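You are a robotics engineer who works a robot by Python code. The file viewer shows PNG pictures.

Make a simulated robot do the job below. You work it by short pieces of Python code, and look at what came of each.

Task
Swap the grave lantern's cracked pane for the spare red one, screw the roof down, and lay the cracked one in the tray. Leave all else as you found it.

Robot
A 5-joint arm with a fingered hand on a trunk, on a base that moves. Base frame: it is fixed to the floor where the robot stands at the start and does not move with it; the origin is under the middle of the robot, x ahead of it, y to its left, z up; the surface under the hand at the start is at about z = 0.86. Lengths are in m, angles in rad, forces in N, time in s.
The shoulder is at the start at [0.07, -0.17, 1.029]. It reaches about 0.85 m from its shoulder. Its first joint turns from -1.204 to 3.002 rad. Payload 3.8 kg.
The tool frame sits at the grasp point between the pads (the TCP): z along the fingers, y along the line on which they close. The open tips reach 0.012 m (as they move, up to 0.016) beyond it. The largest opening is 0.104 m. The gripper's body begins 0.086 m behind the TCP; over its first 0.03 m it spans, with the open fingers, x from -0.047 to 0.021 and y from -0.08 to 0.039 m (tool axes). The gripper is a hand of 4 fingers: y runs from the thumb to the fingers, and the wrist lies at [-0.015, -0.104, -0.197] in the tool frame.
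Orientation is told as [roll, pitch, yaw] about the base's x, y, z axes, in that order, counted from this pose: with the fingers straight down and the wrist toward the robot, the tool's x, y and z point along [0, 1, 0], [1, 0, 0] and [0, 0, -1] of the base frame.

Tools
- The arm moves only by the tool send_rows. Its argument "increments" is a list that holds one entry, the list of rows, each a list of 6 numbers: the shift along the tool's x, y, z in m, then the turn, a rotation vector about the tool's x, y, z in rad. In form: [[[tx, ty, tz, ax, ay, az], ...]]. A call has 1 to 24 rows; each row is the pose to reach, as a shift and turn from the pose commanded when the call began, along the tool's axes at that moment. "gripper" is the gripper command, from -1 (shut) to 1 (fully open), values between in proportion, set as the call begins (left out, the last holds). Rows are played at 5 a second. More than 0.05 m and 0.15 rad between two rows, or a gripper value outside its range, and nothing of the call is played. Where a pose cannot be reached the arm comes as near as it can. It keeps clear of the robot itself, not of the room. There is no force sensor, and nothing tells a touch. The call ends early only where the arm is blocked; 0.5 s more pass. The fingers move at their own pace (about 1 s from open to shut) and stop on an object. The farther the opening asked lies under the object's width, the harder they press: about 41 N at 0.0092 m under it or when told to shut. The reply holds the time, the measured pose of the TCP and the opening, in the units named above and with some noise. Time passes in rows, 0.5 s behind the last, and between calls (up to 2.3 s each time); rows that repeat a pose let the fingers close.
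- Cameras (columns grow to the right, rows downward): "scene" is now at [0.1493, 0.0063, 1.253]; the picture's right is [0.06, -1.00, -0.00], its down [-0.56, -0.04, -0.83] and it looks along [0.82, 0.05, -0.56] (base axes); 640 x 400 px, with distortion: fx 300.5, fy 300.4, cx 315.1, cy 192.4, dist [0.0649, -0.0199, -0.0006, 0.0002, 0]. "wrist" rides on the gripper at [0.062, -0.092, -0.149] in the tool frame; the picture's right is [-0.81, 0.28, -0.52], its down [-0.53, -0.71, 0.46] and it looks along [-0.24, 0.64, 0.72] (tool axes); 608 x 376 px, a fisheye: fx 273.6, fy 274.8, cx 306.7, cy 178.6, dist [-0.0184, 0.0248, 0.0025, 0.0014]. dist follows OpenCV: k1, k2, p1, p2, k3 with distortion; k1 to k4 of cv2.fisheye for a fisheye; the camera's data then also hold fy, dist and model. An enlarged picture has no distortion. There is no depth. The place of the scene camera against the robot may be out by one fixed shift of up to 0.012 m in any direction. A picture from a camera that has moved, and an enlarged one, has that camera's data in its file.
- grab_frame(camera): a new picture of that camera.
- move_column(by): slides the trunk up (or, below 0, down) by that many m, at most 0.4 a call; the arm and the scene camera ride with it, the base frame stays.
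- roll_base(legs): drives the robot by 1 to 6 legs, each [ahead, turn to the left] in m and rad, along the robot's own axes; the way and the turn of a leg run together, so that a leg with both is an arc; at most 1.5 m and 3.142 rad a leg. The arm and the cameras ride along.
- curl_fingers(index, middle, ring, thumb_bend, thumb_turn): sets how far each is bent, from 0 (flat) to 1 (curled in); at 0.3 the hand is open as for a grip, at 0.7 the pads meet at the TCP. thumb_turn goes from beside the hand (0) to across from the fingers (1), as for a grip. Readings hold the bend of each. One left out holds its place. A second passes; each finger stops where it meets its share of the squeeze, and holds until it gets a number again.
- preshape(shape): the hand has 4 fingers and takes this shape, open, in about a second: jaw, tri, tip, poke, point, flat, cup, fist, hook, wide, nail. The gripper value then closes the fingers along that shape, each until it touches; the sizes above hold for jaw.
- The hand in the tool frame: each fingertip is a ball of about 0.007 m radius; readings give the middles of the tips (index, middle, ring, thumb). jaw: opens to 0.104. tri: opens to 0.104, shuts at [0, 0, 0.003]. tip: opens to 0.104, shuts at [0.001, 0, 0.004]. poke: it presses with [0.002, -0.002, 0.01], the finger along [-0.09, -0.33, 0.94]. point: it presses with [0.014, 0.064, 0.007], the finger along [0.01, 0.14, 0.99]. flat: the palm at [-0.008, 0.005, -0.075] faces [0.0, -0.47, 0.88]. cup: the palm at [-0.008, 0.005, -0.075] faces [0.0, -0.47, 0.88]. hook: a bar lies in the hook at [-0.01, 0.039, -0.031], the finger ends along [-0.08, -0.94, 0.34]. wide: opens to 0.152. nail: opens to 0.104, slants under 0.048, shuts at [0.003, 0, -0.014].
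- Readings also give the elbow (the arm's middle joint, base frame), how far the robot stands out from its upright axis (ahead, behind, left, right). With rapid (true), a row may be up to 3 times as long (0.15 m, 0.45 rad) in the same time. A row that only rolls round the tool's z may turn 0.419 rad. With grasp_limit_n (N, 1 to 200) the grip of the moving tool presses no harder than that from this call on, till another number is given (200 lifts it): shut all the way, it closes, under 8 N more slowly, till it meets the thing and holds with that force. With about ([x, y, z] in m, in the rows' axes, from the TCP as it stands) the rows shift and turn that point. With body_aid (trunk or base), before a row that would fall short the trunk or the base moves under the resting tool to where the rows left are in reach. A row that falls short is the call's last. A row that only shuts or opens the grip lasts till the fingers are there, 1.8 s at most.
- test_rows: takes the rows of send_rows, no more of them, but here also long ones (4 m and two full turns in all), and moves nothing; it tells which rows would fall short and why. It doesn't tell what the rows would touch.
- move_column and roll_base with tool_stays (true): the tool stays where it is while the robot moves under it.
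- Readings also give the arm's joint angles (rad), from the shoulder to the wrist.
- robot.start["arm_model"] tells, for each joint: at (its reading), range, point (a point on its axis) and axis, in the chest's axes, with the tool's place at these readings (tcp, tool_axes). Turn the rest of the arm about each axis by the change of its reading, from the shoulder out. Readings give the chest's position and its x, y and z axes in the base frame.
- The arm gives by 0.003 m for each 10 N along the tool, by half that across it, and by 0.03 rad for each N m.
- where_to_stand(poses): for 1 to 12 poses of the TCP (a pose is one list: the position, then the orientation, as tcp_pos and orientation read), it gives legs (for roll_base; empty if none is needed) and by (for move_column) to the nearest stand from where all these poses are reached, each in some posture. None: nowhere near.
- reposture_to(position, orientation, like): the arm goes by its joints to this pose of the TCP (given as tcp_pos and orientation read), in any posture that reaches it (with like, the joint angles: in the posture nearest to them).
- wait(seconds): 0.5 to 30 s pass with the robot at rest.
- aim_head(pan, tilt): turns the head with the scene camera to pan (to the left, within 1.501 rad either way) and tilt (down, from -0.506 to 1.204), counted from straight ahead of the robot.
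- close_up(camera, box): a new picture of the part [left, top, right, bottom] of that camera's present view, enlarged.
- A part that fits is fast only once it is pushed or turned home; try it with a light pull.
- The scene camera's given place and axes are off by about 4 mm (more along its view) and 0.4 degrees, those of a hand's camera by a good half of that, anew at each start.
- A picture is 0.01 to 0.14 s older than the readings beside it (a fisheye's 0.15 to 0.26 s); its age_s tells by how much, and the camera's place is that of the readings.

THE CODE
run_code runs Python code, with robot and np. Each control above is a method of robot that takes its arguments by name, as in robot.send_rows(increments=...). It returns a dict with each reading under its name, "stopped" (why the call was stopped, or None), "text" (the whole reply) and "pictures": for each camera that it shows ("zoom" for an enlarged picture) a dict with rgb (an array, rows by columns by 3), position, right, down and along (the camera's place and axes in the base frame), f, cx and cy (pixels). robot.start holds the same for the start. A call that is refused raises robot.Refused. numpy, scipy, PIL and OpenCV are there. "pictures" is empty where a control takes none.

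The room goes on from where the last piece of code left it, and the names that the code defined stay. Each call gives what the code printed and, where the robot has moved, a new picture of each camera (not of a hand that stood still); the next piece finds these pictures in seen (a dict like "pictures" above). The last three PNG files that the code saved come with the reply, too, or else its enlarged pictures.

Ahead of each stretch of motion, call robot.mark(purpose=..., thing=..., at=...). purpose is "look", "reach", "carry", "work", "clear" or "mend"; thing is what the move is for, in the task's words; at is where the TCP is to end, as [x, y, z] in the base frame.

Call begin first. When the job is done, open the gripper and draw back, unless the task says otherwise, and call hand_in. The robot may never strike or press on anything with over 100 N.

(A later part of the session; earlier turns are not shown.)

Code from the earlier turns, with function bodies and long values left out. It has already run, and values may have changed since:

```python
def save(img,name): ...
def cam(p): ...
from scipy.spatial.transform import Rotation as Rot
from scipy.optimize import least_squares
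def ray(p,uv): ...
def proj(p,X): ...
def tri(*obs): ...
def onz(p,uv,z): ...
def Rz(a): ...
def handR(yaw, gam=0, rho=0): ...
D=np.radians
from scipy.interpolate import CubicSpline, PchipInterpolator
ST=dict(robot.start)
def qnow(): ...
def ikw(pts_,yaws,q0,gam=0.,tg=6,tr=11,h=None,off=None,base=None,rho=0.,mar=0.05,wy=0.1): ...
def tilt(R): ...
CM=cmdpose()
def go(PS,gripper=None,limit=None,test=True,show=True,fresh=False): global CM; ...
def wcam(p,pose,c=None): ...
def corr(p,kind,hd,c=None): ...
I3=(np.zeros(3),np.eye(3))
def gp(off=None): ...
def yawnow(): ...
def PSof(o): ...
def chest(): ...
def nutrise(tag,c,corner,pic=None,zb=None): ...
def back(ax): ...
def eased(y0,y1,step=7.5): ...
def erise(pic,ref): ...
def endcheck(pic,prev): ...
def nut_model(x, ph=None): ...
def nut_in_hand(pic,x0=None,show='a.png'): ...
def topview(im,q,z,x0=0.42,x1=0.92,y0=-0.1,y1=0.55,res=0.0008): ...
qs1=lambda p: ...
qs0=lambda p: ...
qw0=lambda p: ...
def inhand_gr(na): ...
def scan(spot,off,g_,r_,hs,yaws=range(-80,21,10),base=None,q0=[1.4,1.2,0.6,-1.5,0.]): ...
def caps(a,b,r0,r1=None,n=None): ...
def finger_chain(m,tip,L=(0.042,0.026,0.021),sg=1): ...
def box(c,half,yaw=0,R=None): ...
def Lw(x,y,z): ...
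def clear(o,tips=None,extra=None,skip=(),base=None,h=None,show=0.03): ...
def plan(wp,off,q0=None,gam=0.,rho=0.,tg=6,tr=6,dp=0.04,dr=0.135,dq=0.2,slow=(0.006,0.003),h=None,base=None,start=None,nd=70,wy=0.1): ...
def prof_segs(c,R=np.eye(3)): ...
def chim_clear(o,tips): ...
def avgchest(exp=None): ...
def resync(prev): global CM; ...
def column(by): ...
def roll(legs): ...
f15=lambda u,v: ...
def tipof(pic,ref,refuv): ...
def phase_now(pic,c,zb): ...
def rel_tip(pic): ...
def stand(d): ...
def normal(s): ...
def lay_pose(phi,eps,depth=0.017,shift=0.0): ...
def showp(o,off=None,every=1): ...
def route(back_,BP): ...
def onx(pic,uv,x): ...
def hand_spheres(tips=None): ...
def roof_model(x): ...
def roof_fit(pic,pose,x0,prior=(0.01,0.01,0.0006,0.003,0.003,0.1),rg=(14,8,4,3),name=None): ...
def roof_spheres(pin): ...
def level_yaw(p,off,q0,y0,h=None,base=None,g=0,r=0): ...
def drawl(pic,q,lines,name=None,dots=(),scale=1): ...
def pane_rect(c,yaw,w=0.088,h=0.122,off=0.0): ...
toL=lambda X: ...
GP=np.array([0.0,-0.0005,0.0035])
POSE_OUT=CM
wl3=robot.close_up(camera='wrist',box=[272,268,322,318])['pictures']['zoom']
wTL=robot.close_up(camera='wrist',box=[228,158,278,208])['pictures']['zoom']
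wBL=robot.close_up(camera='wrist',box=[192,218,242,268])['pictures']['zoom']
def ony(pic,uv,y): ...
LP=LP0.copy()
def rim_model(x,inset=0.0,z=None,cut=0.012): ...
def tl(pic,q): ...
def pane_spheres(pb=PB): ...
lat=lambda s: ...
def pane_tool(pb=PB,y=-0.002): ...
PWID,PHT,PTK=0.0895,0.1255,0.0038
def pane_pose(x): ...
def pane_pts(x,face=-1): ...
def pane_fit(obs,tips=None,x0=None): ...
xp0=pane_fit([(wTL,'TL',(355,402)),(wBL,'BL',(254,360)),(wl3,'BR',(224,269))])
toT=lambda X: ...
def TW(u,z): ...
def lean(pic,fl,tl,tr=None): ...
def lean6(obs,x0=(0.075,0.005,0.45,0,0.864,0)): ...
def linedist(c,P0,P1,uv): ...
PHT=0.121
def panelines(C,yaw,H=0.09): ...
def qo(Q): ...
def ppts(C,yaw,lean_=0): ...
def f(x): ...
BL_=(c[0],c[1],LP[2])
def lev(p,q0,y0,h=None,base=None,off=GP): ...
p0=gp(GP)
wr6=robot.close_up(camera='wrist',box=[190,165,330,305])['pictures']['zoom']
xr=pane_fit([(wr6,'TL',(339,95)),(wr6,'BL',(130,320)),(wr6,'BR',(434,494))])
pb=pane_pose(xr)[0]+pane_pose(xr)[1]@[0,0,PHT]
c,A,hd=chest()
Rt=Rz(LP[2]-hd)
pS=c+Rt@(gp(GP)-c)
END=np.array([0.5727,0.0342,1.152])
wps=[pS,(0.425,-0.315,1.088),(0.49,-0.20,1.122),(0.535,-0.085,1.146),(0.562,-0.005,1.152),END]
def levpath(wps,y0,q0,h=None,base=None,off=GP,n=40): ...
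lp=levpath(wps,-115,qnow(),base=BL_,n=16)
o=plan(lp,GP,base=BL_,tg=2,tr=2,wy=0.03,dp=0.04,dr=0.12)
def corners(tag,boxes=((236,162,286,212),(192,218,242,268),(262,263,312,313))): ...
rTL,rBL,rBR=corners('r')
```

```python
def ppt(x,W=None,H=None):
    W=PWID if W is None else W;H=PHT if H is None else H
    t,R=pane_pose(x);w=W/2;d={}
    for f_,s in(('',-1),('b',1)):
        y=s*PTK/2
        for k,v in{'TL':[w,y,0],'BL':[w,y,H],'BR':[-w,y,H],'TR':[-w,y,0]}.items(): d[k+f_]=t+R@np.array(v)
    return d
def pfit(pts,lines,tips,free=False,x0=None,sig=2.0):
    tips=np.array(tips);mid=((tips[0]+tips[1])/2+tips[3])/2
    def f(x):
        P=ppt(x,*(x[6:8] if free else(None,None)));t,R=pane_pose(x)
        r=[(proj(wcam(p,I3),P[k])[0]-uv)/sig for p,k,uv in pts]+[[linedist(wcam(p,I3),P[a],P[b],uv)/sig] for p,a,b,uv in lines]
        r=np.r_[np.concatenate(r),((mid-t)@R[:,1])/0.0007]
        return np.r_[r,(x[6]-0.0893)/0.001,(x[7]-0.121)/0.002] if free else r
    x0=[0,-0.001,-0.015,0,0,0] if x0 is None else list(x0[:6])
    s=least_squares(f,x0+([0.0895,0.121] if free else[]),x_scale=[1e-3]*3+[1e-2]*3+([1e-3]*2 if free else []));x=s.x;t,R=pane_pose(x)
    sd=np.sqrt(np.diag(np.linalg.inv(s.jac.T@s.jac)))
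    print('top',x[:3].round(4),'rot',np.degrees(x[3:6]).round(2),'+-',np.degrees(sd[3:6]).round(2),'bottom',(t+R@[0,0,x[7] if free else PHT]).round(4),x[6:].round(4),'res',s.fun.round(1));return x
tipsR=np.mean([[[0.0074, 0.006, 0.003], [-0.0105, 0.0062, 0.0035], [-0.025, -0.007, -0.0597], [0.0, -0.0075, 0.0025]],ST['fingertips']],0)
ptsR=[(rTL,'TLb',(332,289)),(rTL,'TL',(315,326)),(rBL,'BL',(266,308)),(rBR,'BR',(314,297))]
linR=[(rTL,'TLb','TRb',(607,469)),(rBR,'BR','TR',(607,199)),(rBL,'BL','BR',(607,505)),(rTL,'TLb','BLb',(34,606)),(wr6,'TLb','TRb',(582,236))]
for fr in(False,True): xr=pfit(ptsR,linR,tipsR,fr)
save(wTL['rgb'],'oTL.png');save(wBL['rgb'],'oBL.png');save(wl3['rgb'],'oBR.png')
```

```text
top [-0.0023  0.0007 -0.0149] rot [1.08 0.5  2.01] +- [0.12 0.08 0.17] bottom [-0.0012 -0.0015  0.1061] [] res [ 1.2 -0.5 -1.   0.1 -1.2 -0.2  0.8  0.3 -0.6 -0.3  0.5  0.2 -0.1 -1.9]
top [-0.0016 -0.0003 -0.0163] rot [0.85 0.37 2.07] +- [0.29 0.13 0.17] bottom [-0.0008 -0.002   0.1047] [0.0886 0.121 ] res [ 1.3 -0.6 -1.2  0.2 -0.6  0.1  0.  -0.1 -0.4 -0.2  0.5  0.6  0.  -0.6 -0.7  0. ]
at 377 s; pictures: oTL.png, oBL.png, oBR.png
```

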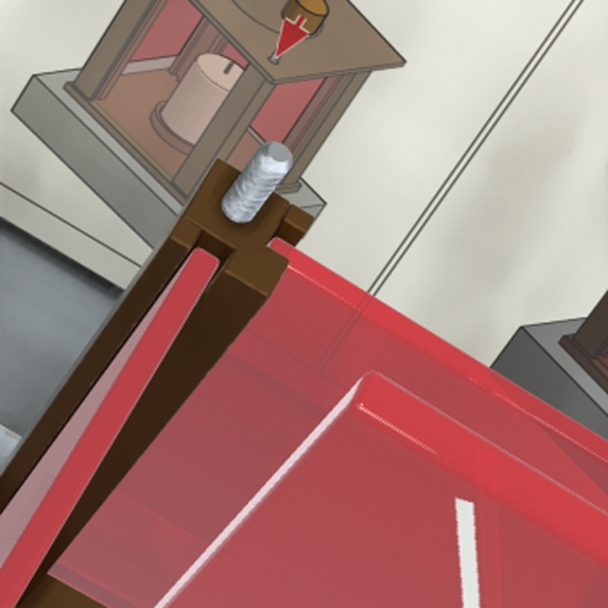

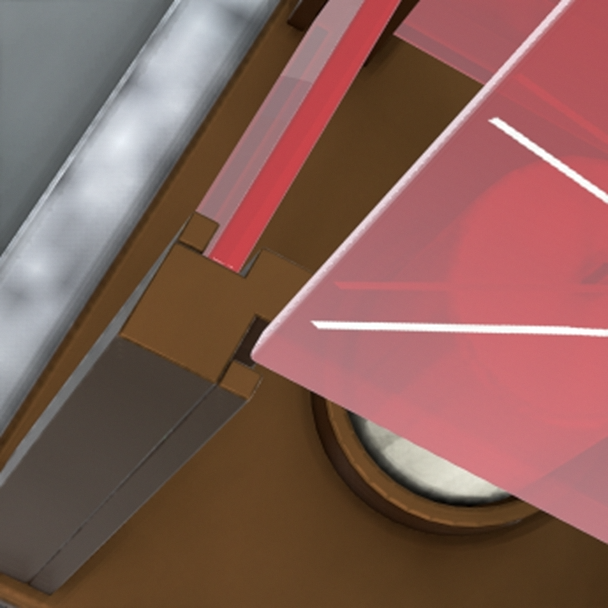

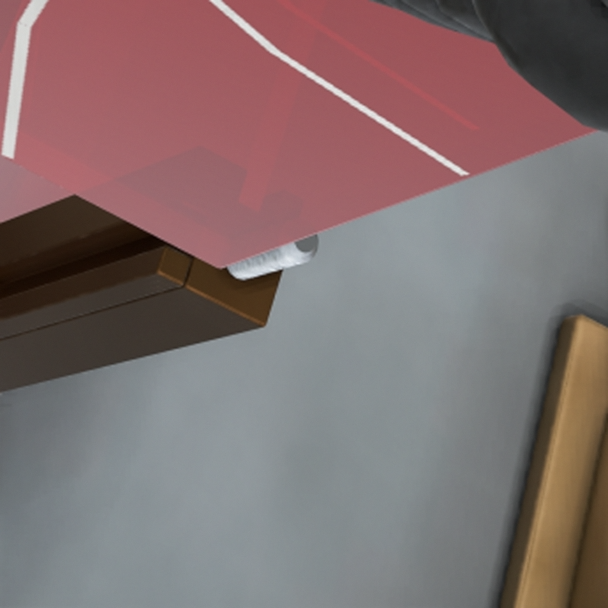

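```python
ptsO=[(wTL,'TLb',(371,371)),(wTL,'TL',(354,405)),(wBL,'BL',(250,359)),(wl3,'BR',(222,269))]
linO=[(wTL,'TLb','TRb',(607,513)),(wl3,'BR','TR',(600,131)),(wBL,'BL','BR',(607,544)),(wTL,'TLb','BLb',(155,606))]
for fr in(False,True): xo=pfit(ptsO,linO,tipsR,fr)
PO=POSE_OUT
def L3(p,uv,z,pose=PO): return toL(onz(wcam(p,pose),uv,z))
for z in(1.026,1.028):
    print('z',z)
    for nm,p,uv in[('L outer front',wBL,(121,336)),('L junction',wBL,(219,384)),('L lip front',wBL,(247,398)),('L lip back',wBL,(259,374)),('L groove bottom front',wBL,(233,361)),('L groove bottom back',wBL,(256,316)),('R outer front',wl3,(266,327)),('R junction',wl3,(185,288)),('R lip front',wl3,(157,274)),('R lip back',wl3,(165,247))]:
        print(nm,np.round(L3(p,uv,z),4))
```

```text
top [-0.0025 -0.0001 -0.0117] rot [ 2.01 -0.14  0.12] +- [0.11 0.08 0.18] bottom [-0.0028 -0.0043  0.1092] [] res [ 0.6 -1.3 -0.9  1.3 -0.6 -0.4  0.2  0.6  0.2  0.3  0.4  0.7 -0.5]
top [-0.0024 -0.0003 -0.0121] rot [ 1.92 -0.18  0.13] +- [0.26 0.13 0.18] bottom [-0.0028 -0.0044  0.1091] [0.0893 0.1212] res [ 0.6 -1.3 -1.   1.3 -0.4 -0.3 -0.   0.5  0.3  0.2  0.3  0.8 -0.2  0.   0.1]
z 1.026
L outer front [-0.0566  0.0564  1.026 ]
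L junction [-0.0565  0.0447  1.026 ]
L lip front [-0.0564  0.0413  1.026 ]
L lip back [-0.0536  0.0415  1.026 ]
L groove bottom front [-0.0536  0.0447  1.026 ]
L groove bottom back [-0.0481  0.045   1.026 ]
R outer front [-0.0564 -0.0572  1.026 ]
R junction [-0.0566 -0.0455  1.026 ]
R lip front [-0.0566 -0.0415  1.026 ]
R lip back [-0.0534 -0.0413  1.026 ]
z 1.028
L outer front [-0.0573  0.0565  1.028 ]
L junction [-0.0571  0.0449  1.028 ]
L lip front [-0.0571  0.0415  1.028 ]
L lip back [-0.0542  0.0417  1.028 ]
L groove bottom front [-0.0542  0.0448  1.028 ]
L groove bottom back [-0.0488  0.0451  1.028 ]
R outer front [-0.057  -0.0563  1.028 ]
R junction [-0.0572 -0.0447  1.028 ]
R lip front [-0.0572 -0.0407  1.028 ]
R lip back [-0.0541 -0.0405  1.028 ]
at 377 s; pictures: none, as the robot has not moved
```

```python
PWID=0.0888;PHT=0.121
xr=pfit(ptsR,linR,tipsR);xo=pfit(ptsO,linO,tipsR)
def hand_for(x,B,yaw=None,R_extra=np.eye(3)):
    """hand pose that puts the pane's bottom centre at B, plumb, along the grooves"""
    t,R=pane_pose(x);Rp=R_extra@handR(LP[2] if yaw is None else yaw);Rh=Rp@R.T;b=t+R@[0,0,PHT]
    return B-Rh@b,Rh,b
def ikpose(B,Rh,b,q0,h=None,base=None,tg=2,tr=2,wy=0.03):
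    y,g,r=tilt(Rh);return ikw([B],[D(y)],q0,D(g),tg,tr,h=h,off=b,rho=D(r),base=base,wy=wy)[0]
GC=lambda z:Lw(-0.0510,-0.0002,z)
print(tilt(handR(0.1,0.02,0.03)),np.degrees([0.1,0.02,0.03]))
for hdg in(-5.5,-6.5,-7,-7.5,-8,-8.5):
    row=[]
    for z in(1.027,0.97,0.905):
        p,Rh,b=hand_for(xr,GC(z));a=ikpose(GC(z),Rh,b,[0.8,0,1.6,-1.8,0],h=1.37,base=(c[0],c[1],D(hdg)));row.append(a['er'].round(2))
    print(hdg,row,a['q'].round(2))
print(tilt(Rh))
```

```text
top [-0.0018 -0.     -0.016 ] rot [0.91 0.4  2.05] +- [0.12 0.08 0.17] bottom [-0.0009 -0.0019  0.105 ] [] res [ 1.2 -0.6 -1.2  0.2 -0.7  0.   0.2  0.  -0.4 -0.2  0.5  0.5 -0.  -0.9]
top [-0.002  -0.0008 -0.0129] rot [ 1.84 -0.24  0.16] +- [0.11 0.08 0.18] bottom [-0.0025 -0.0047  0.1081] [] res [ 0.6 -1.4 -1.   1.4 -0.1 -0.1 -0.4  0.4  0.4  0.3  0.3  0.9  0.6]
[5.7296 1.1459 1.7189] [5.7296 1.1459 1.7189]
-5.5 [array([ 0.02, -0.59,  0.39]), array([ 0.02, -0.59,  0.39]), array([ 0.02, -0.59,  0.39])] [ 0.54 -0.    1.53 -1.41 -0.03]
-6.5 [array([ 0.01, -0.18,  0.12]), array([ 0.01, -0.2 ,  0.13]), array([ 0.01, -0.24,  0.16])] [ 0.55 -0.02  1.52 -1.41 -0.05]
-7 [array([-0.  ,  0.02, -0.02]), array([ 0., -0.,  0.]), array([ 0.  , -0.06,  0.04])] [ 0.56 -0.03  1.51 -1.4  -0.06]
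-7.5 [array([-0.01,  0.22, -0.15]), array([-0.01,  0.19, -0.13]), array([-0.01,  0.11, -0.07])] [ 0.56 -0.04  1.5  -1.4  -0.06]
-8 [array([-0.02,  0.42, -0.28]), array([-0.02,  0.38, -0.25]), array([-0.02,  0.28, -0.19])] [ 0.56 -0.05  1.49 -1.4  -0.07]
-8.5 [array([-0.03,  0.61, -0.4 ]), array([-0.04,  0.57, -0.38]), array([-0.03,  0.45, -0.3 ])] [ 0.57 -0.06  1.49 -1.39 -0.08]
[-3.4405 -0.8994 -0.418 ]
at 377 s; pictures: none, as the robot has not moved
```

```python
column(0.06)
roll([[0,D(-7.0)-chest()[2]]])
c,A,hd=chest()
p,Rh,pb=hand_for(xr,GC(1.047));aE=ikpose(GC(1.047),Rh,pb,[0.8,0,1.6,-1.8,0]);END=aE['p']+aE['R']@GP;print('end',END,aE['q'],aE['er'])
pS=gp(GP)
wps=[pS,(0.425,-0.315,1.135),(0.495,-0.20,1.152),(0.54,-0.085,1.166),(0.565,0.0,1.166),END]
lp=levpath(wps,yawnow() if abs(yawnow())>4 else np.degrees(yawnow()),qnow(),n=16)
tE=tilt(aE['R']);lp[-1][3]=tE[0];w_=np.linspace(0,1,16)**3
o=plan(lp,GP,gam=D(tE[1])*w_,rho=D(tE[2])*w_,tg=2,tr=2,wy=0.03,dp=0.04,dr=0.12);showp(o,GP,2);clear(o,extra=pane_spheres(pb),skip=('red',))
```

```text
t 378.1 tcp [0.5627, -0.2481, 1.1199] ori [  0.3   0.3 -95. ] w 0.0012 q [ 0.714  0.871  1.166 -1.909  1.321] chest [-0.0509, 0.2465, 1.3694] hd 15.19 stopped None
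chest from tool [-0.051   0.2493  1.3685] 15.16 read [-0.0509  0.2465  1.3694] 15.23
t 380.0 tcp [0.328, -0.4425, 1.1212] ori [   0.3    0.2 -117.2] w 0.0013 q [ 0.712  0.873  1.171 -1.913  1.323] chest [-0.0525, 0.2474, 1.3698] hd 15.23 stopped None
chest from tool [-0.0488  0.2496  1.3683] -7.18 read [-0.0525  0.2474  1.3698] -7.05
end [0.5715 0.0338 1.1485] [ 0.7883 -0.0347  1.6497 -1.7771 -0.0495] [-0.0027  0.063  -0.0416]
0 [ 0.3349 -0.4344  1.1187] [-114.7   -0.    -0. ] [ 0.7   0.86  1.2  -1.91  1.3 ] 0.0
2 [ 0.3676 -0.394   1.124 ] [-103.9   -0.    -0. ] [ 0.68  0.8   1.34 -1.94  1.19] 0.0
4 [ 0.402  -0.3481  1.1303] [-90.7  -0.    0. ] [ 0.67  0.73  1.47 -1.93  1.05] 0.0
6 [ 0.434  -0.3017  1.1369] [-77.4  -0.    0. ] [ 0.68  0.65  1.56 -1.92  0.89] 0.0
8 [ 0.4655 -0.2533  1.1443] [-64.2  -0.    0. ] [ 0.71  0.55  1.62 -1.9   0.72] 0.0
10 [ 0.4953 -0.1994  1.1521] [-51.   -0.1   0. ] [ 0.74  0.44  1.66 -1.88  0.55] 0.0
12 [ 0.5208 -0.1393  1.1615] [-37.8  -0.2   0. ] [ 0.77  0.32  1.69 -1.88  0.38] 0.0
14 [ 0.5433 -0.0751  1.166 ] [-24.5  -0.4  -0. ] [ 0.8   0.19  1.7  -1.86  0.21] 0.0
16 [ 0.5631 -0.008   1.166 ] [-11.5  -0.7  -0. ] [ 0.82  0.05  1.67 -1.83  0.05] 0.0
18 [0.5698 0.0238 1.1567] [-5.4 -0.8 -0.2] [ 0.8  -0.01  1.66 -1.8  -0.02] 0.0
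20 [0.5715 0.0338 1.1485] [-3.4 -0.9 -0.4] [ 0.79 -0.03  1.65 -1.78 -0.05] 0.0
clear {'body': (0.0212, 'held', 20), 'studNR': (0.0054, 'held', 20)}
at 380 s; pictures: scene, wrist
```

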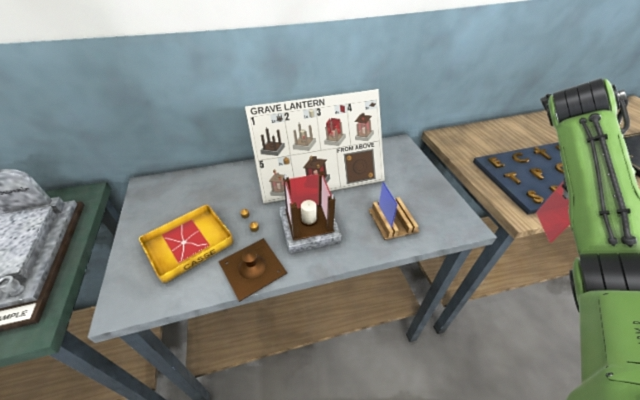

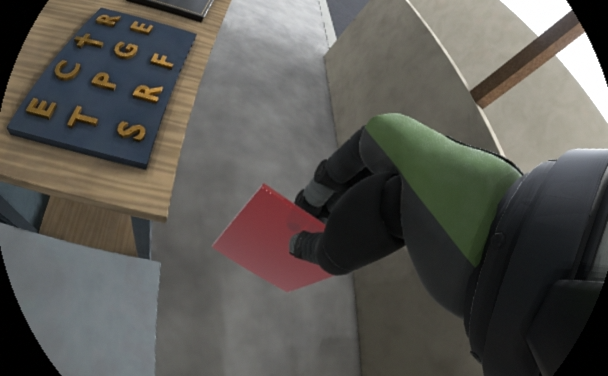

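```python
go(PSof(o))
rTL,rBL,rBR=corners('r',((236,162,286,212),(185,222,235,272),(262,268,312,318)));print(ST['fingertips'])
```

```text
t 384.5 tcp [0.5723, 0.0341, 1.152] ori [-0.3 -0.7 -3.3] w 0.0023 q [ 0.792 -0.037  1.644 -1.778 -0.051] chest [-0.0512, 0.2481, 1.3681] hd -7.05 stopped None
meas-cmd (array([0.0004, 0.0003, 0.    ]), array([0.02, 0.16, 0.08])) tilt [-3.3 -0.7 -0.3]
[[0.0075, 0.0073, 0.0035], [-0.009, 0.006, 0.0032], [-0.025, -0.0043, -0.0659], [-0.0011, -0.0082, 0.002]]
at 385 s; pictures: scene, wrist, rTL.png, rBL.png, rBR.png
```

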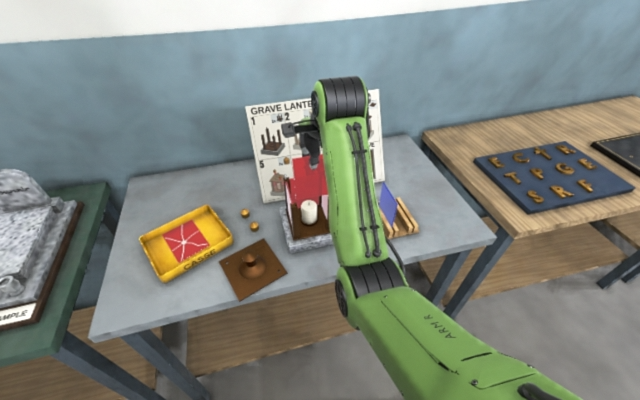

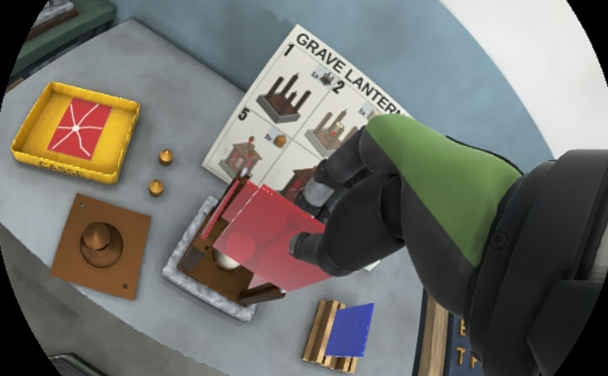

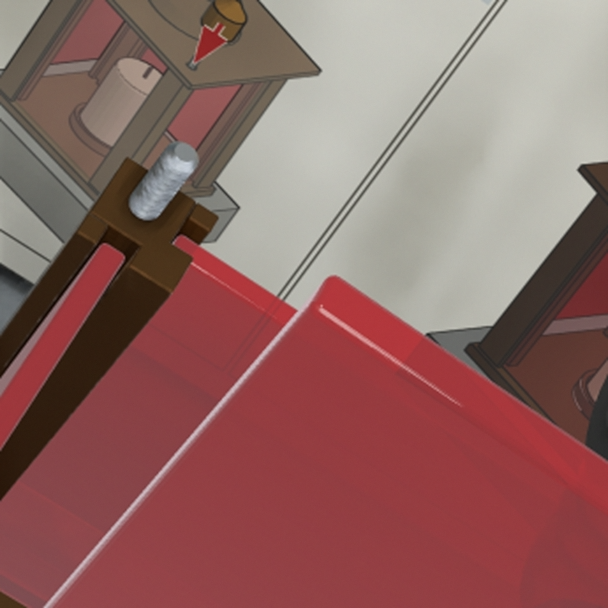

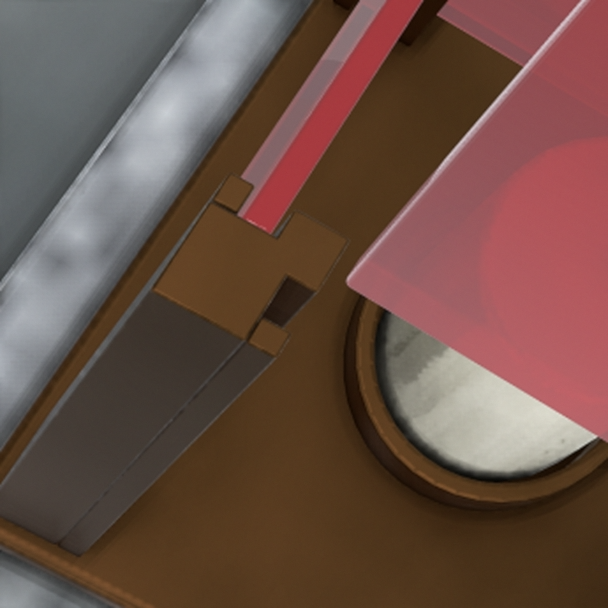

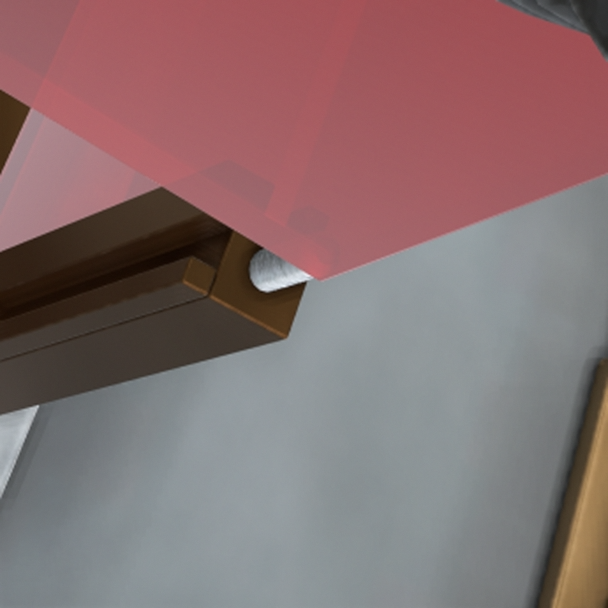

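```python
LM={k:np.array(L3(p,uv,1.026)) for k,p,uv in[('Lo',wBL,(121,336)),('Lj',wBL,(219,384)),('Llf',wBL,(247,398)),('Llb',wBL,(259,374)),('Lgf',wBL,(233,361)),('Lgb',wBL,(256,316)),('Ro',wl3,(266,327)),('Rj',wl3,(185,288)),('Rlf',wl3,(157,274)),('Rlb',wl3,(165,247))]}
LM['FLs']=np.array(L3(wTL,(277,153),1.042));print('FL stud',LM['FLs'])
def lfit(obs,pose=None,st=0.15):
    """shift (lantern axes) and small turn of the true hand against its commanded pose"""
    pose=CM if pose is None else pose;RL=Rz(LP[2])
    def P(x): return (pose[0]+RL@x[:3],RL@Rot.from_rotvec(x[3:6]).as_matrix()@RL.T@pose[1])
    def f(x):
        ps=P(x);return np.r_[np.concatenate([(proj(wcam(p,ps),Lw(*LM[k]))[0]-uv)/1.5 for p,k,uv in obs]),x[3:5]/D(st)]
    s=least_squares(f,np.zeros(6),x_scale=[1e-3]*3+[1e-2]*3);sd=np.sqrt(np.diag(np.linalg.inv(s.jac.T@s.jac)))
    print('hand off cmd',s.x[:3].round(4),np.degrees(s.x[3:]).round(2),'sd',sd[:3].round(4),'res',s.fun.round(1));return P(s.x)
def report(x,pose):
    P=ppt(x);W={k:np.array(toL(pose[0]+pose[1]@v)) for k,v in P.items()}
    for k in('BL','BR','TL','TR'): print(k,((W[k]+W[k+'b'])/2).round(4))
    return W
tipsR=np.mean([tipsR,tipsR,ST['fingertips']],0)
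xr=pfit([(rTL,'TLb',(331,273)),(rTL,'TL',(314,308)),(rBL,'BL',(346,286)),(rBR,'BR',(320,280))],[(rTL,'TLb','TRb',(607,462)),(rBR,'BR','TR',(607,173)),(rBL,'BL','BR',(607,441)),(rTL,'TLb','BLb',(43,607)),(rBR,'BL','BR',(0,90))],tipsR)
HP=lfit([(rBL,'Lo',(154,290)),(rBL,'Lj',(247,341)),(rBL,'Llf',(277,357)),(rBL,'Llb',(289,336)),(rBL,'Lgf',(262,318)),(rBL,'Lgb',(288,277)),(rBR,'Ro',(288,338)),(rBR,'Rj',(209,296)),(rBR,'Rlf',(181,282)),(rBR,'Rlb',(191,256)),(rTL,'FLs',(182,153))])
W=report(xr,HP);print('groove centre x -0.0508, y +0.0448 / -0.0454');print('old at POSE_OUT');_=report(xo,PO)
```

```text
FL stud [0.0518 0.0512 1.042 ]
top [-0.0013  0.0005 -0.0159] rot [ 2.17 -0.74  3.74] +- [0.12 0.08 0.18] bottom [-0.0027 -0.0041  0.105 ] [] res [ 1.1 -0.1 -1.6  0.6 -1.  -0.9  0.5  0.7  0.5  0.2 -0.4  0.9  0.5 -1. ]
hand off cmd [-0.0008 -0.0014  0.0036] [-0.04  0.03 -0.41] sd [0.0003 0.0003 0.0003] res [ 0.6  1.2  1.   0.3 -1.2 -0.8 -0.8 -2.   0.6  1.  -0.7 -0.2 -0.2 -0.3  0.1  0.5  0.7  0.  -0.1 -0.   0.1  0.4 -0.3  0.2]
BL [-0.0523  0.0408  1.0496]
BR [-0.0555 -0.0479  1.0514]
TL [-0.0496  0.0432  1.1706]
TR [-0.0528 -0.0456  1.1723]
groove centre x -0.0508, y +0.0448 / -0.0454
old at POSE_OUT
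BL [-0.0541  0.044   1.0364]
BR [-0.0543 -0.0448  1.0365]
TL [-0.0502  0.0441  1.1573]
TR [-0.0504 -0.0447  1.1574]
at 385 s; pictures: none, as the robot has not moved
```

```python
def target(x,HP,B,R_extra=np.eye(3)):
    """commanded (bottom point, hand rotation) that brings the true pane bottom to B"""
    p,Rh,b=hand_for(x,B,R_extra=R_extra);dR=HP[1]@CM[1].T
    bt=HP[0]+HP[1]@b;bc=CM[0]+CM[1]@b
    return B-(bt-bc),dR.T@Rh,b
GC=lambda z,dx=0:Lw(-0.0508+dx,-0.0003,z)
for tr_,wy_ in((2,0.03),(2,0.08)):
    Bc,Rh,pb=target(xr,HP,GC(1.031,-0.0012));a=ikpose(Bc,Rh,pb,qnow(),tr=tr_,wy=wy_);print(tilt(Rh),a['er'].round(2),a['q'].round(3),a['p'])
sp=robot.close_up(camera='scene',box=[262,175,342,225])['pictures']['zoom'];save(sp['rgb'],'sp.png')
```

```text
[-1.3521 -2.2169  0.7071] [ 0.09 -1.45  0.95] [ 0.735 -0.043  1.663 -1.716 -0.069] [0.5719 0.0376 1.1325]
[-1.3521 -2.2169  0.7071] [ 0.12 -1.87  0.17] [ 0.736 -0.045  1.662 -1.717 -0.084] [0.5719 0.0384 1.1325]
at 385 s; pictures: sp.png
```

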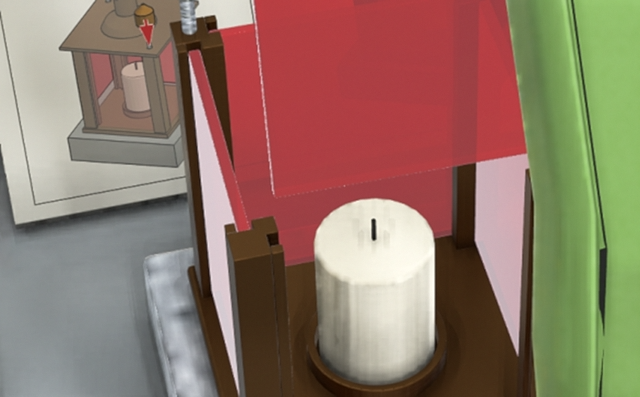

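```python
def seg(wps,b,n=None,step=0.004,tr=2,wy=0.08,ease=True):
    """wps: (bottom point, hand rotation) ; rows through them, eased at the end"""
    Bs=np.array([CM[0]+CM[1]@b]+[w[0] for w in wps]);Ts=np.array([tilt(CM[1])]+[tilt(w[1]) for w in wps])
    s=np.r_[0,np.cumsum(np.linalg.norm(np.diff(Bs,axis=0),axis=1)+1e-5)];L=s[-1]
    n=int(np.ceil(L/step)) if n is None else n;t=np.linspace(0,L,n+1)[1:]
    if ease: t=np.r_[t[:-1],L-min(0.3*L/n,0.001),L]
    Bi=PchipInterpolator(s,Bs)(t);Ti=PchipInterpolator(s,Ts)(t)
    return ikw(Bi,D(Ti[:,0]),qnow(),D(Ti[:,1]),2,tr,off=b,rho=D(Ti[:,2]),wy=wy)
w=[]
for z in(1.045,1.031):
    Bc,Rh,pb=target(xr,HP,GC(z,-0.0012));a=ikpose(Bc,Rh,pb,qnow(),wy=0.08);w.append((Bc,a['R']))
o=seg(w,pb,step=0.004);showp(o,pb)
go(PSof(o))
rTL,rBL,rBR=corners('r',((236,162,286,212),(190,222,240,272),(262,268,312,318)));print(ST['fingertips'])
```

```text
0 [0.5708 0.0327 1.0442] [-2.1 -1.7 -0.9] [ 0.77 -0.04  1.66 -1.76 -0.07] 0.0
1 [0.5715 0.0337 1.0412] [-1.5 -2.1 -1.1] [ 0.76 -0.05  1.67 -1.75 -0.08] 0.0
2 [0.5715 0.0337 1.0381] [-1.5 -2.1 -1.1] [ 0.76 -0.05  1.67 -1.74 -0.08] 0.0
3 [0.5715 0.0337 1.0347] [-1.5 -2.1 -1.1] [ 0.75 -0.05  1.67 -1.73 -0.08] 0.0
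4 [0.5715 0.0337 1.0312] [-1.5 -2.1 -1.1] [ 0.74 -0.05  1.66 -1.73 -0.08] 0.0
5 [0.5715 0.0337 1.0285] [-1.5 -2.1 -1.1] [ 0.74 -0.05  1.66 -1.72 -0.08] 0.0
6 [0.5715 0.0337 1.0274] [-1.5 -2.1 -1.1] [ 0.74 -0.05  1.66 -1.72 -0.08] 0.0
t 386.4 tcp [0.572, 0.038, 1.1326] ori [-1.1 -2.2 -1.5] w 0.0023 q [ 0.738 -0.045  1.66  -1.716 -0.082] chest [-0.0512, 0.2481, 1.3681] hd -7.05 stopped None
meas-cmd (array([ 0.0001, -0.0004,  0.0001]), array([ 0.06, -0.13,  0.04])) tilt [-1.5 -2.2 -1.1]
[[0.0075, 0.0073, 0.0035], [-0.009, 0.006, 0.0032], [-0.025, -0.0043, -0.0659], [-0.0011, -0.0082, 0.002]]
at 386 s; pictures: scene, wrist, rTL.png, rBL.png, rBR.png
```

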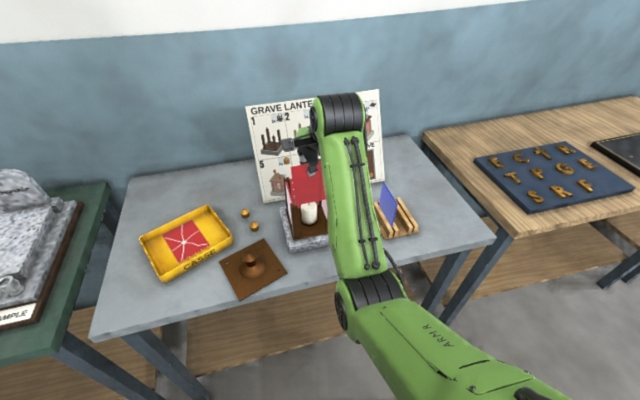

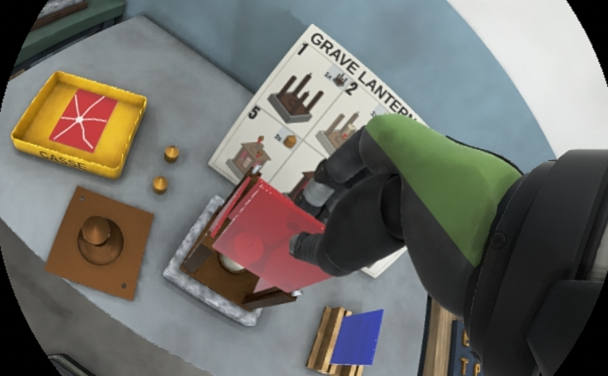

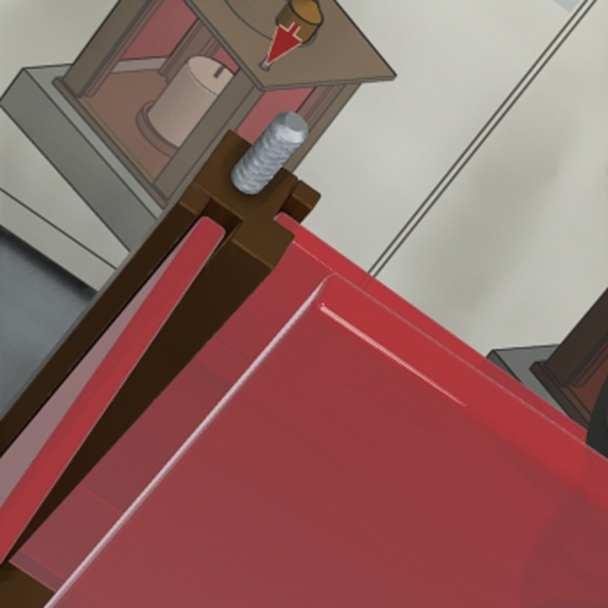

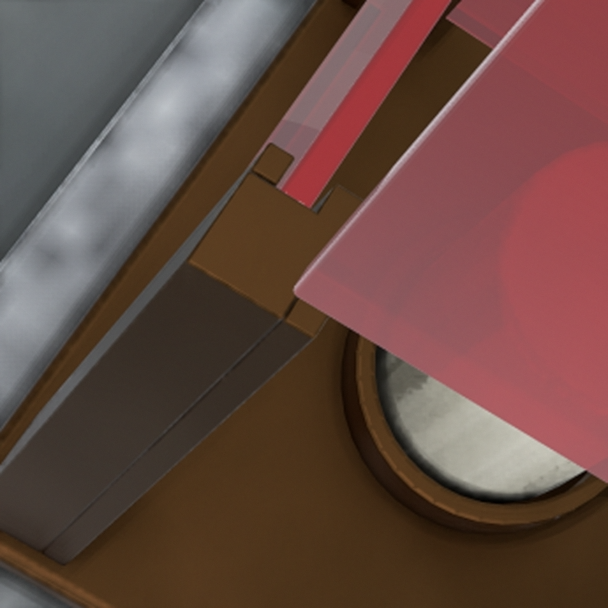

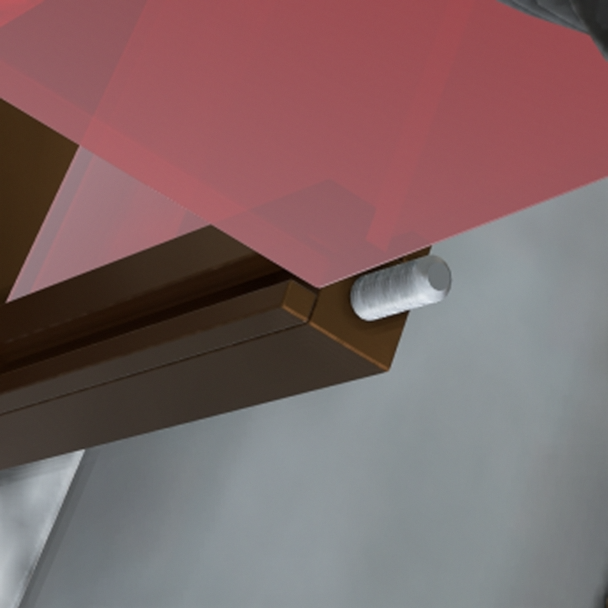

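```python
xr=pfit([(rTL,'TLb',(331,273)),(rTL,'TL',(314,308)),(rBL,'BL',(293,293)),(rBR,'BR',(318,288))],[(rTL,'TLb','TRb',(607,460)),(rBR,'BR','TR',(607,178)),(rBL,'BL','BR',(607,483)),(rTL,'TLb','BLb',(44,607)),(rBR,'BL','BR',(0,98))],tipsR)
HP=lfit([(rBL,'Lo',(189,263)),(rBL,'Lj',(283,320)),(rBL,'Llf',(312,336)),(rBR,'Ro',(388,372)),(rBR,'Rj',(309,322)),(rBR,'Rlf',(282,306)),(rBR,'Rlb',(290,280)),(rTL,'FLs',(291,125))])
W=report(xr,HP)
sp=robot.close_up(camera='scene',box=[278,193,310,213])['pictures']['zoom'];save(sp['rgb'],'sp.png')
sp2=robot.close_up(camera='scene',box=[262,175,342,225])['pictures']['zoom'];save(sp2['rgb'],'sp2.png')
```

```text
top [-0.0012  0.0003 -0.0161] rot [ 2.49 -0.72  3.85] +- [0.12 0.08 0.18] bottom [-0.0026 -0.005   0.1047] [] res [ 1.4 -0.4 -1.4  0.2 -0.8 -0.2  0.3  0.4 -0.2  0.1  0.2  0.6  0.4 -0.6]
hand off cmd [-0.0009  0.0002  0.0023] [ 0.08 -0.08 -0.09] sd [0.0003 0.0003 0.0003] res [-0.   0.2  1.  -0.  -0.1  0.3  0.5 -1.  -0.4  1.  -0.9  0.5 -0.2 -0.4  0.1 -0.8  0.5 -0.5]
BL [-0.0528  0.0459  1.0287]
BR [-0.0528 -0.0428  1.0313]
TL [-0.0523  0.0496  1.1496]
TR [-0.0524 -0.0392  1.1523]
at 386 s; pictures: sp.png, sp2.png
```

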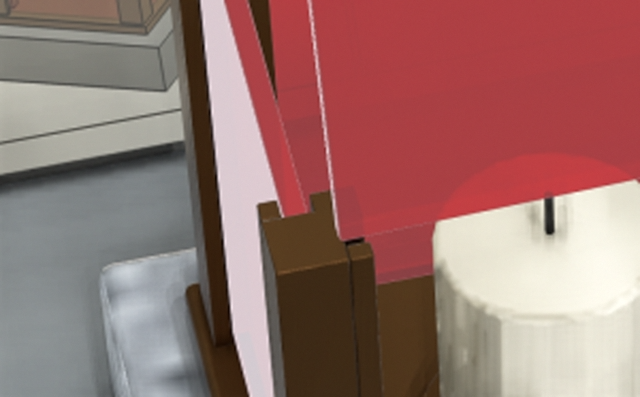

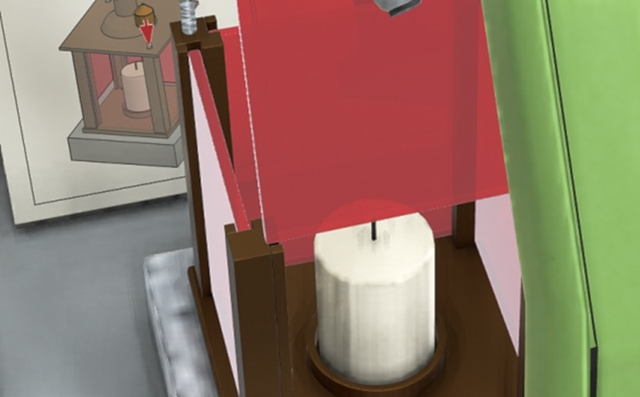

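```python
def relray(c,uv,refs):
    """ray of uv, with the camera shifted so that the known points fit"""
    sh=[]
    for k,r in refs:
        o,d=ray(c,r);v=Lw(*LM[k])-o;sh.append(v-d*(v@d))
    c2=dict(c);c2['position']=np.array(c['position'])+np.mean(sh,0);print('shift',np.round(sh,4).tolist());return c2,uv
cs=corr(cam(sp),'s',chest()[2])
X,r=tri(relray(cs,(342,240),[('Lo',(278,276)),('Lj',(350,260)),('Llf',(372,255))]),relray(wcam(rBL,HP),(293,293),[('Lo',(189,263)),('Lj',(283,320)),('Llf',(312,336))]))
print('BL front corner',np.round(toL(X),4),r,'wrist only',W['BL'].round(4),W['BR'].round(4))
```

```text
shift [[0.0021, 0.001, 0.0016], [0.0019, 0.001, 0.0014], [0.0018, 0.0012, 0.0013]]
shift [[-0.0, -0.0, -0.0], [0.0001, -0.0001, 0.0], [-0.0, -0.0, -0.0]]
BL front corner [-0.0548  0.0457  1.0292] [0.0001, 0.0001] wrist only [-0.0547  0.0459  1.0287] [-0.0547 -0.0428  1.0313]
at 386 s; pictures: none, as the robot has not moved
```

```python
pb=pane_pose(xr)[0]+pane_pose(xr)[1]@[0,0,PHT];RL=Rz(LP[2])
Bn=lambda:CM[0]+CM[1]@pb
o=seg([(Bn()+RL@[0.0020,-0.0017,-0.0014],CM[1])],pb,n=1);showp(o,pb)
go(PSof(o))
rTL,rBL,rBR=corners('r',((236,162,286,212),(190,222,240,272),(262,268,312,318)))
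```

```text
0 [0.5719 0.0325 1.0267] [-1.5 -2.1 -1.3] [ 0.74 -0.04  1.66 -1.71 -0.09] 0.0
1 [0.5724 0.0319 1.0263] [-1.5 -2.1 -1.3] [ 0.74 -0.04  1.65 -1.71 -0.09] 0.0
t 387.0 tcp [0.5732, 0.0376, 1.1307] ori [-1.1 -2.1 -1.7] w 0.0023 q [ 0.738 -0.045  1.649 -1.709 -0.082] chest [-0.0512, 0.2481, 1.3681] hd -7.05 stopped None
meas-cmd (array([-0.0005,  0.0008, -0.0003]), array([ 0.23,  0.02, -0.11])) tilt [-1.7 -2.1 -1.1]
at 387 s; pictures: scene, wrist, rTL.png, rBL.png, rBR.png
```

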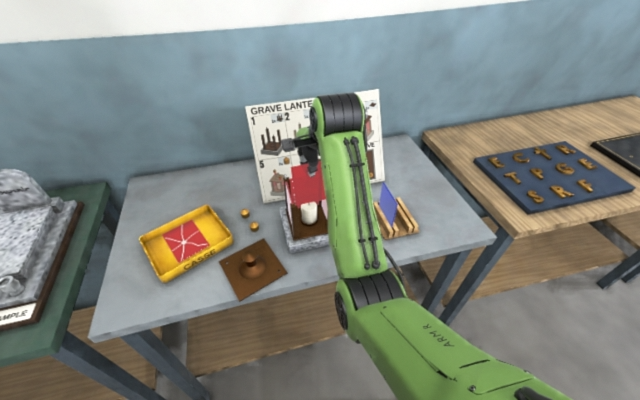

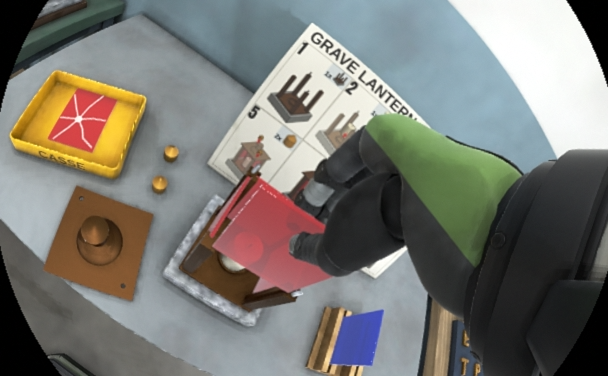

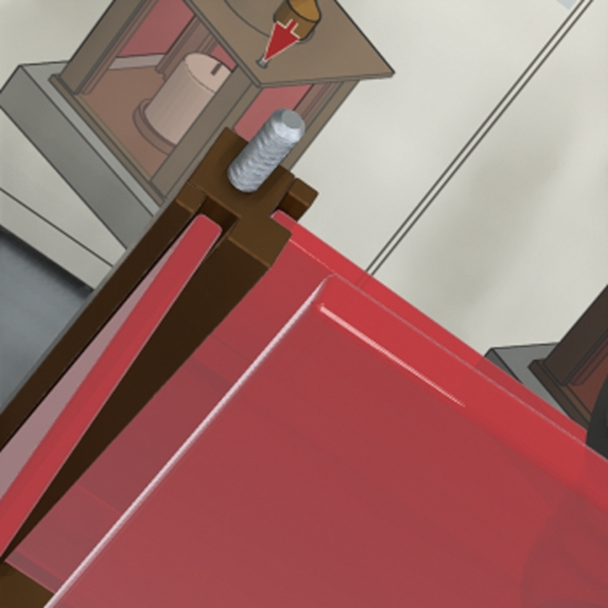

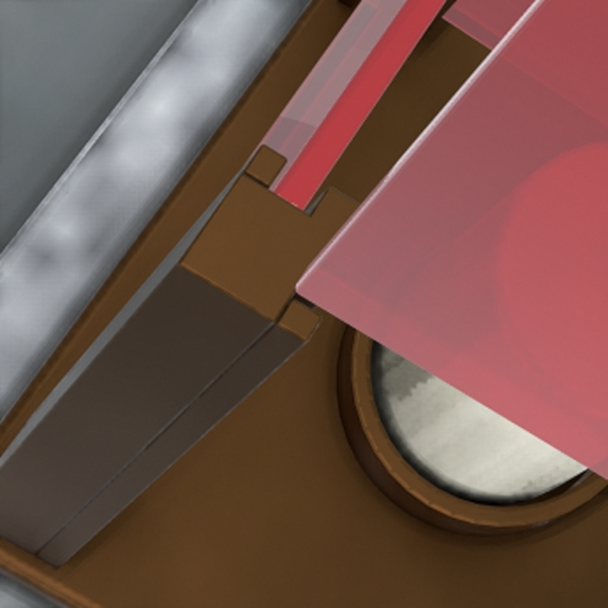

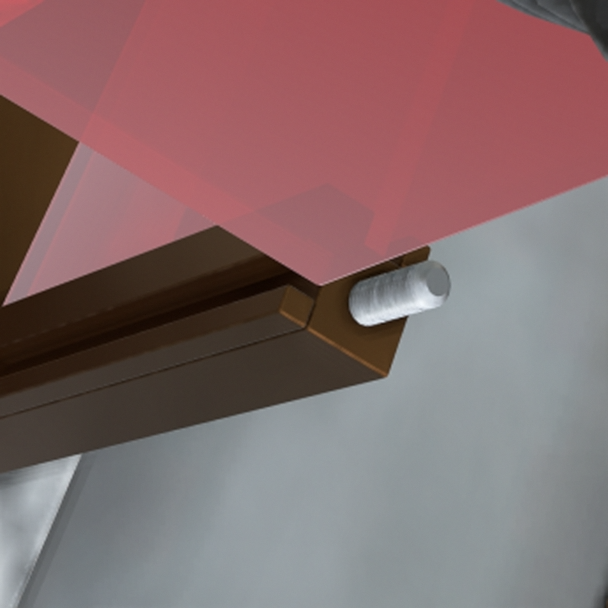

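```python
xr=pfit([(rTL,'TLb',(331,273)),(rTL,'TL',(314,308)),(rBL,'BL',(295,290)),(rBR,'BR',(319,286))],[(rTL,'TLb','TRb',(607,460)),(rBR,'BR','TR',(607,177)),(rBL,'BL','BR',(607,477)),(rTL,'TLb','BLb',(44,607)),(rBR,'BL','BR',(0,96))],tipsR)
HP=lfit([(rBL,'Lo',(179,266)),(rBL,'Lj',(275,323)),(rBL,'Llf',(305,341)),(rBL,'Llb',(319,316)),(rBL,'Lgf',(292,298)),(rBR,'Ro',(386,377)),(rBR,'Rj',(307,327)),(rBR,'Rlf',(279,311)),(rBR,'Rlb',(288,285)),(rTL,'FLs',(289,123))])
W=report(xr,HP);print(LM['Lgf'],LM['Lgb'],LM['Rj'])
```

```text
top [-0.0012  0.0003 -0.0161] rot [ 2.3  -0.74  3.93] +- [0.12 0.08 0.18] bottom [-0.0026 -0.0046  0.1048] [] res [ 1.4 -0.5 -1.4  0.2 -0.7 -0.2  0.3  0.2 -0.3  0.  -0.8  0.6  1.1 -0.6]
hand off cmd [-0.0016  0.0012  0.0024] [ 0.12 -0.06 -0.12] sd [0.0002 0.0003 0.0003] res [ 1.1 -0.2  1.3 -0.1 -0.3 -1.  -0.6 -0.1  0.3  1.6  0.5 -0.6 -0.7  1.3 -0.6  0.7 -0.5 -0.3 -0.8 -1.4  0.8 -0.4]
BL [-0.0511  0.0453  1.0272]
BR [-0.0514 -0.0435  1.0301]
TL [-0.051   0.0492  1.1481]
TR [-0.0513 -0.0395  1.151 ]
[-0.0536  0.0447  1.026 ] [-0.0481  0.045   1.026 ] [-0.0566 -0.0455  1.026 ]
at 387 s; pictures: none, as the robot has not moved
```

```python
pb=pane_pose(xr)[0]+pane_pose(xr)[1]@[0,0,PHT]
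def rowsB(ds,Rs=None):
    B=Bn();T=np.array([tilt(CM[1])]*len(ds) if Rs is None else Rs)
    return ikw([B+RL@np.array(d) for d in ds],D(T[:,0]),qnow(),D(T[:,1]),2,2,off=pb,rho=D(T[:,2]),wy=0.08)
o=rowsB([(0.0003,-0.0016,0),(0.0003,-0.0016,-0.0008),(0.0003,-0.0016,-0.002),(0.0003,-0.0016,-0.0024)]);showp(o,pb)
robot.mark(purpose='work',thing='spare red pane',at=[0.5732,0.0341,1.007])
go(PSof(o))
rTL,rBL,rBR=corners('r',((236,162,286,212),(190,222,240,272),(262,268,312,318)))
```

```text
0 [0.5729 0.0302 1.0263] [-1.6 -2.1 -1.5] [ 0.74 -0.04  1.65 -1.71 -0.09] 0.0
1 [0.5729 0.0302 1.0255] [-1.6 -2.1 -1.5] [ 0.74 -0.04  1.65 -1.71 -0.09] 0.0
2 [0.5729 0.0302 1.0243] [-1.6 -2.1 -1.5] [ 0.73 -0.04  1.65 -1.7  -0.09] 0.0
3 [0.5729 0.0302 1.0239] [-1.6 -2.1 -1.5] [ 0.73 -0.04  1.65 -1.7  -0.09] 0.0
t 388.2 tcp [0.5738, 0.0374, 1.1292] ori [-1.2 -2.1 -1.7] w 0.0023 q [ 0.737 -0.042  1.648 -1.703 -0.082] chest [-0.0512, 0.2481, 1.3681] hd -7.05 stopped None
meas-cmd (array([-0.0001,  0.0019,  0.0006]), array([ 0.26,  0.01, -0.15])) tilt [-1.7 -2.1 -1.2]
at 388 s; pictures: scene, wrist, rTL.png, rBL.png, rBR.png
```

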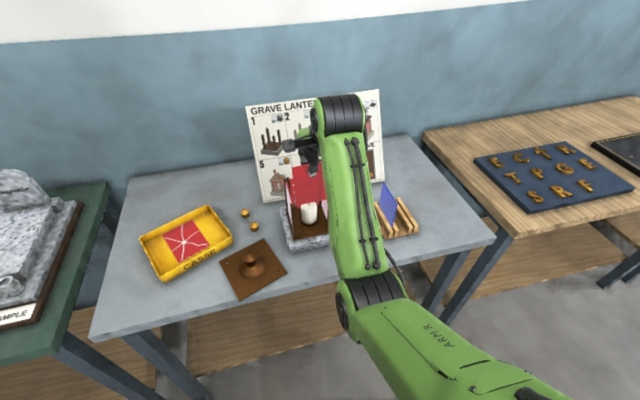

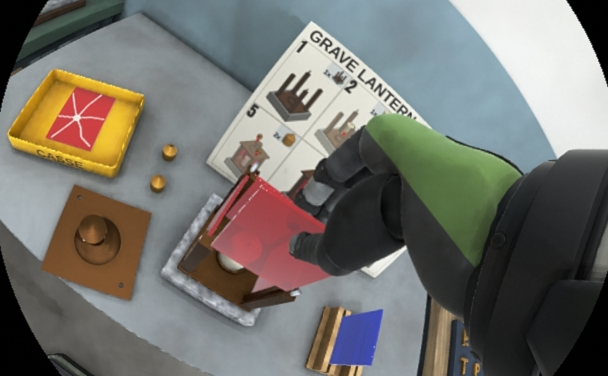

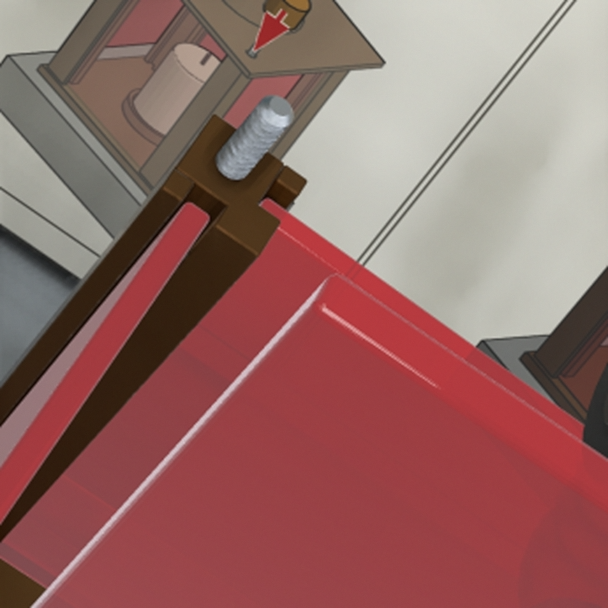

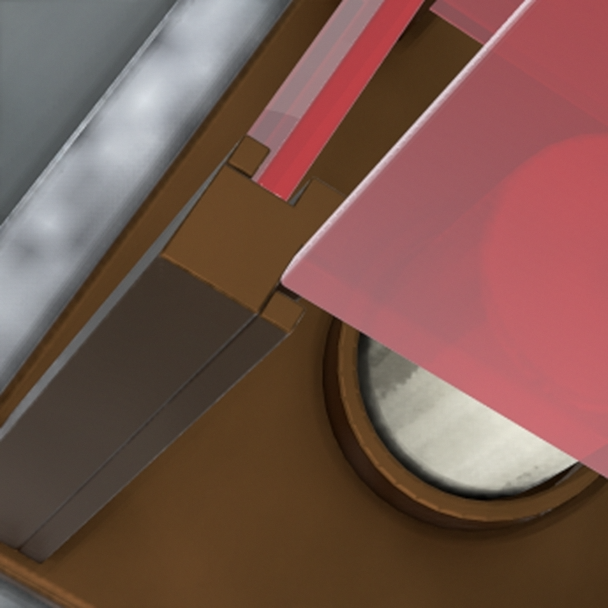

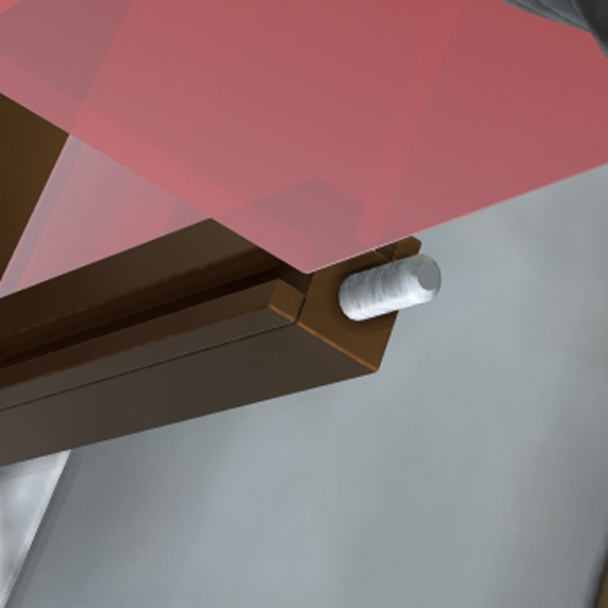

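```python
xr2=pfit([(rTL,'TLb',(332,273)),(rTL,'TL',(315,308)),(rBL,'BL',(281,283)),(rBR,'BR',(309,274))],[(rTL,'TLb','TRb',(607,460)),(rBR,'BR','TR',(607,164)),(rBL,'BL','BR',(607,478)),(rTL,'TLb','BLb',(33,607)),(rBR,'BL','BR',(0,93))],tipsR)
HP=lfit([(rBL,'Lo',(161,255)),(rBL,'Lj',(259,315)),(rBL,'Llf',(289,332)),(rBL,'Llb',(303,307)),(rBL,'Lgf',(276,289)),(rBR,'Ro',(377,372)),(rBR,'Rj',(296,321)),(rBR,'Rlf',(268,306)),(rBR,'Rlb',(277,278)),(rTL,'FLs',(278,109))])
W=report(xr2,HP);print('unturned pane would be');_=report(xr,HP)
z1=robot.close_up(camera='wrist',box=[203,235,223,255])['pictures']['zoom'];save(z1['rgb'],'z1.png')
sp=robot.close_up(camera='scene',box=[283,199,307,214])['pictures']['zoom'];save(sp['rgb'],'sp.png')
print(qnow(),o[-1]['q'])
```

```text
top [-0.0012  0.0004 -0.0162] rot [2.25 0.03 3.18] +- [0.11 0.08 0.18] bottom [-0.001  -0.0044  0.1047] [] res [ 1.2 -0.4 -1.4  0.5 -0.4  0.3 -0.2  0.3  0.2 -0.2  0.3  0.2  0.6 -0.7]
hand off cmd [-0.0012  0.0007  0.0031] [ 0.08 -0.05 -0.2 ] sd [0.0002 0.0003 0.0003] res [ 1.3  0.7  0.9 -0.9 -0.5 -1.  -0.7 -0.2  0.1  1.4  0.  -0.9 -0.3  1.4 -0.4  0.1 -0.2  0.3 -0.5 -1.1  0.6 -0.3]
BL [-0.0508  0.0448  1.026 ]
BR [-0.05  -0.044  1.028]
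TL [-0.0507  0.0475  1.147 ]
TR [-0.05   -0.0413  1.149 ]
unturned pane would be
BL [-0.0503  0.0432  1.0254]
BR [-0.0507 -0.0456  1.0286]
TL [-0.0502  0.0475  1.1463]
TR [-0.0506 -0.0413  1.1495]
[ 0.737 -0.042  1.648 -1.703 -0.082] [ 0.734  -0.0403  1.6493 -1.7019 -0.0877]
at 388 s; pictures: z1.png, sp.png
```

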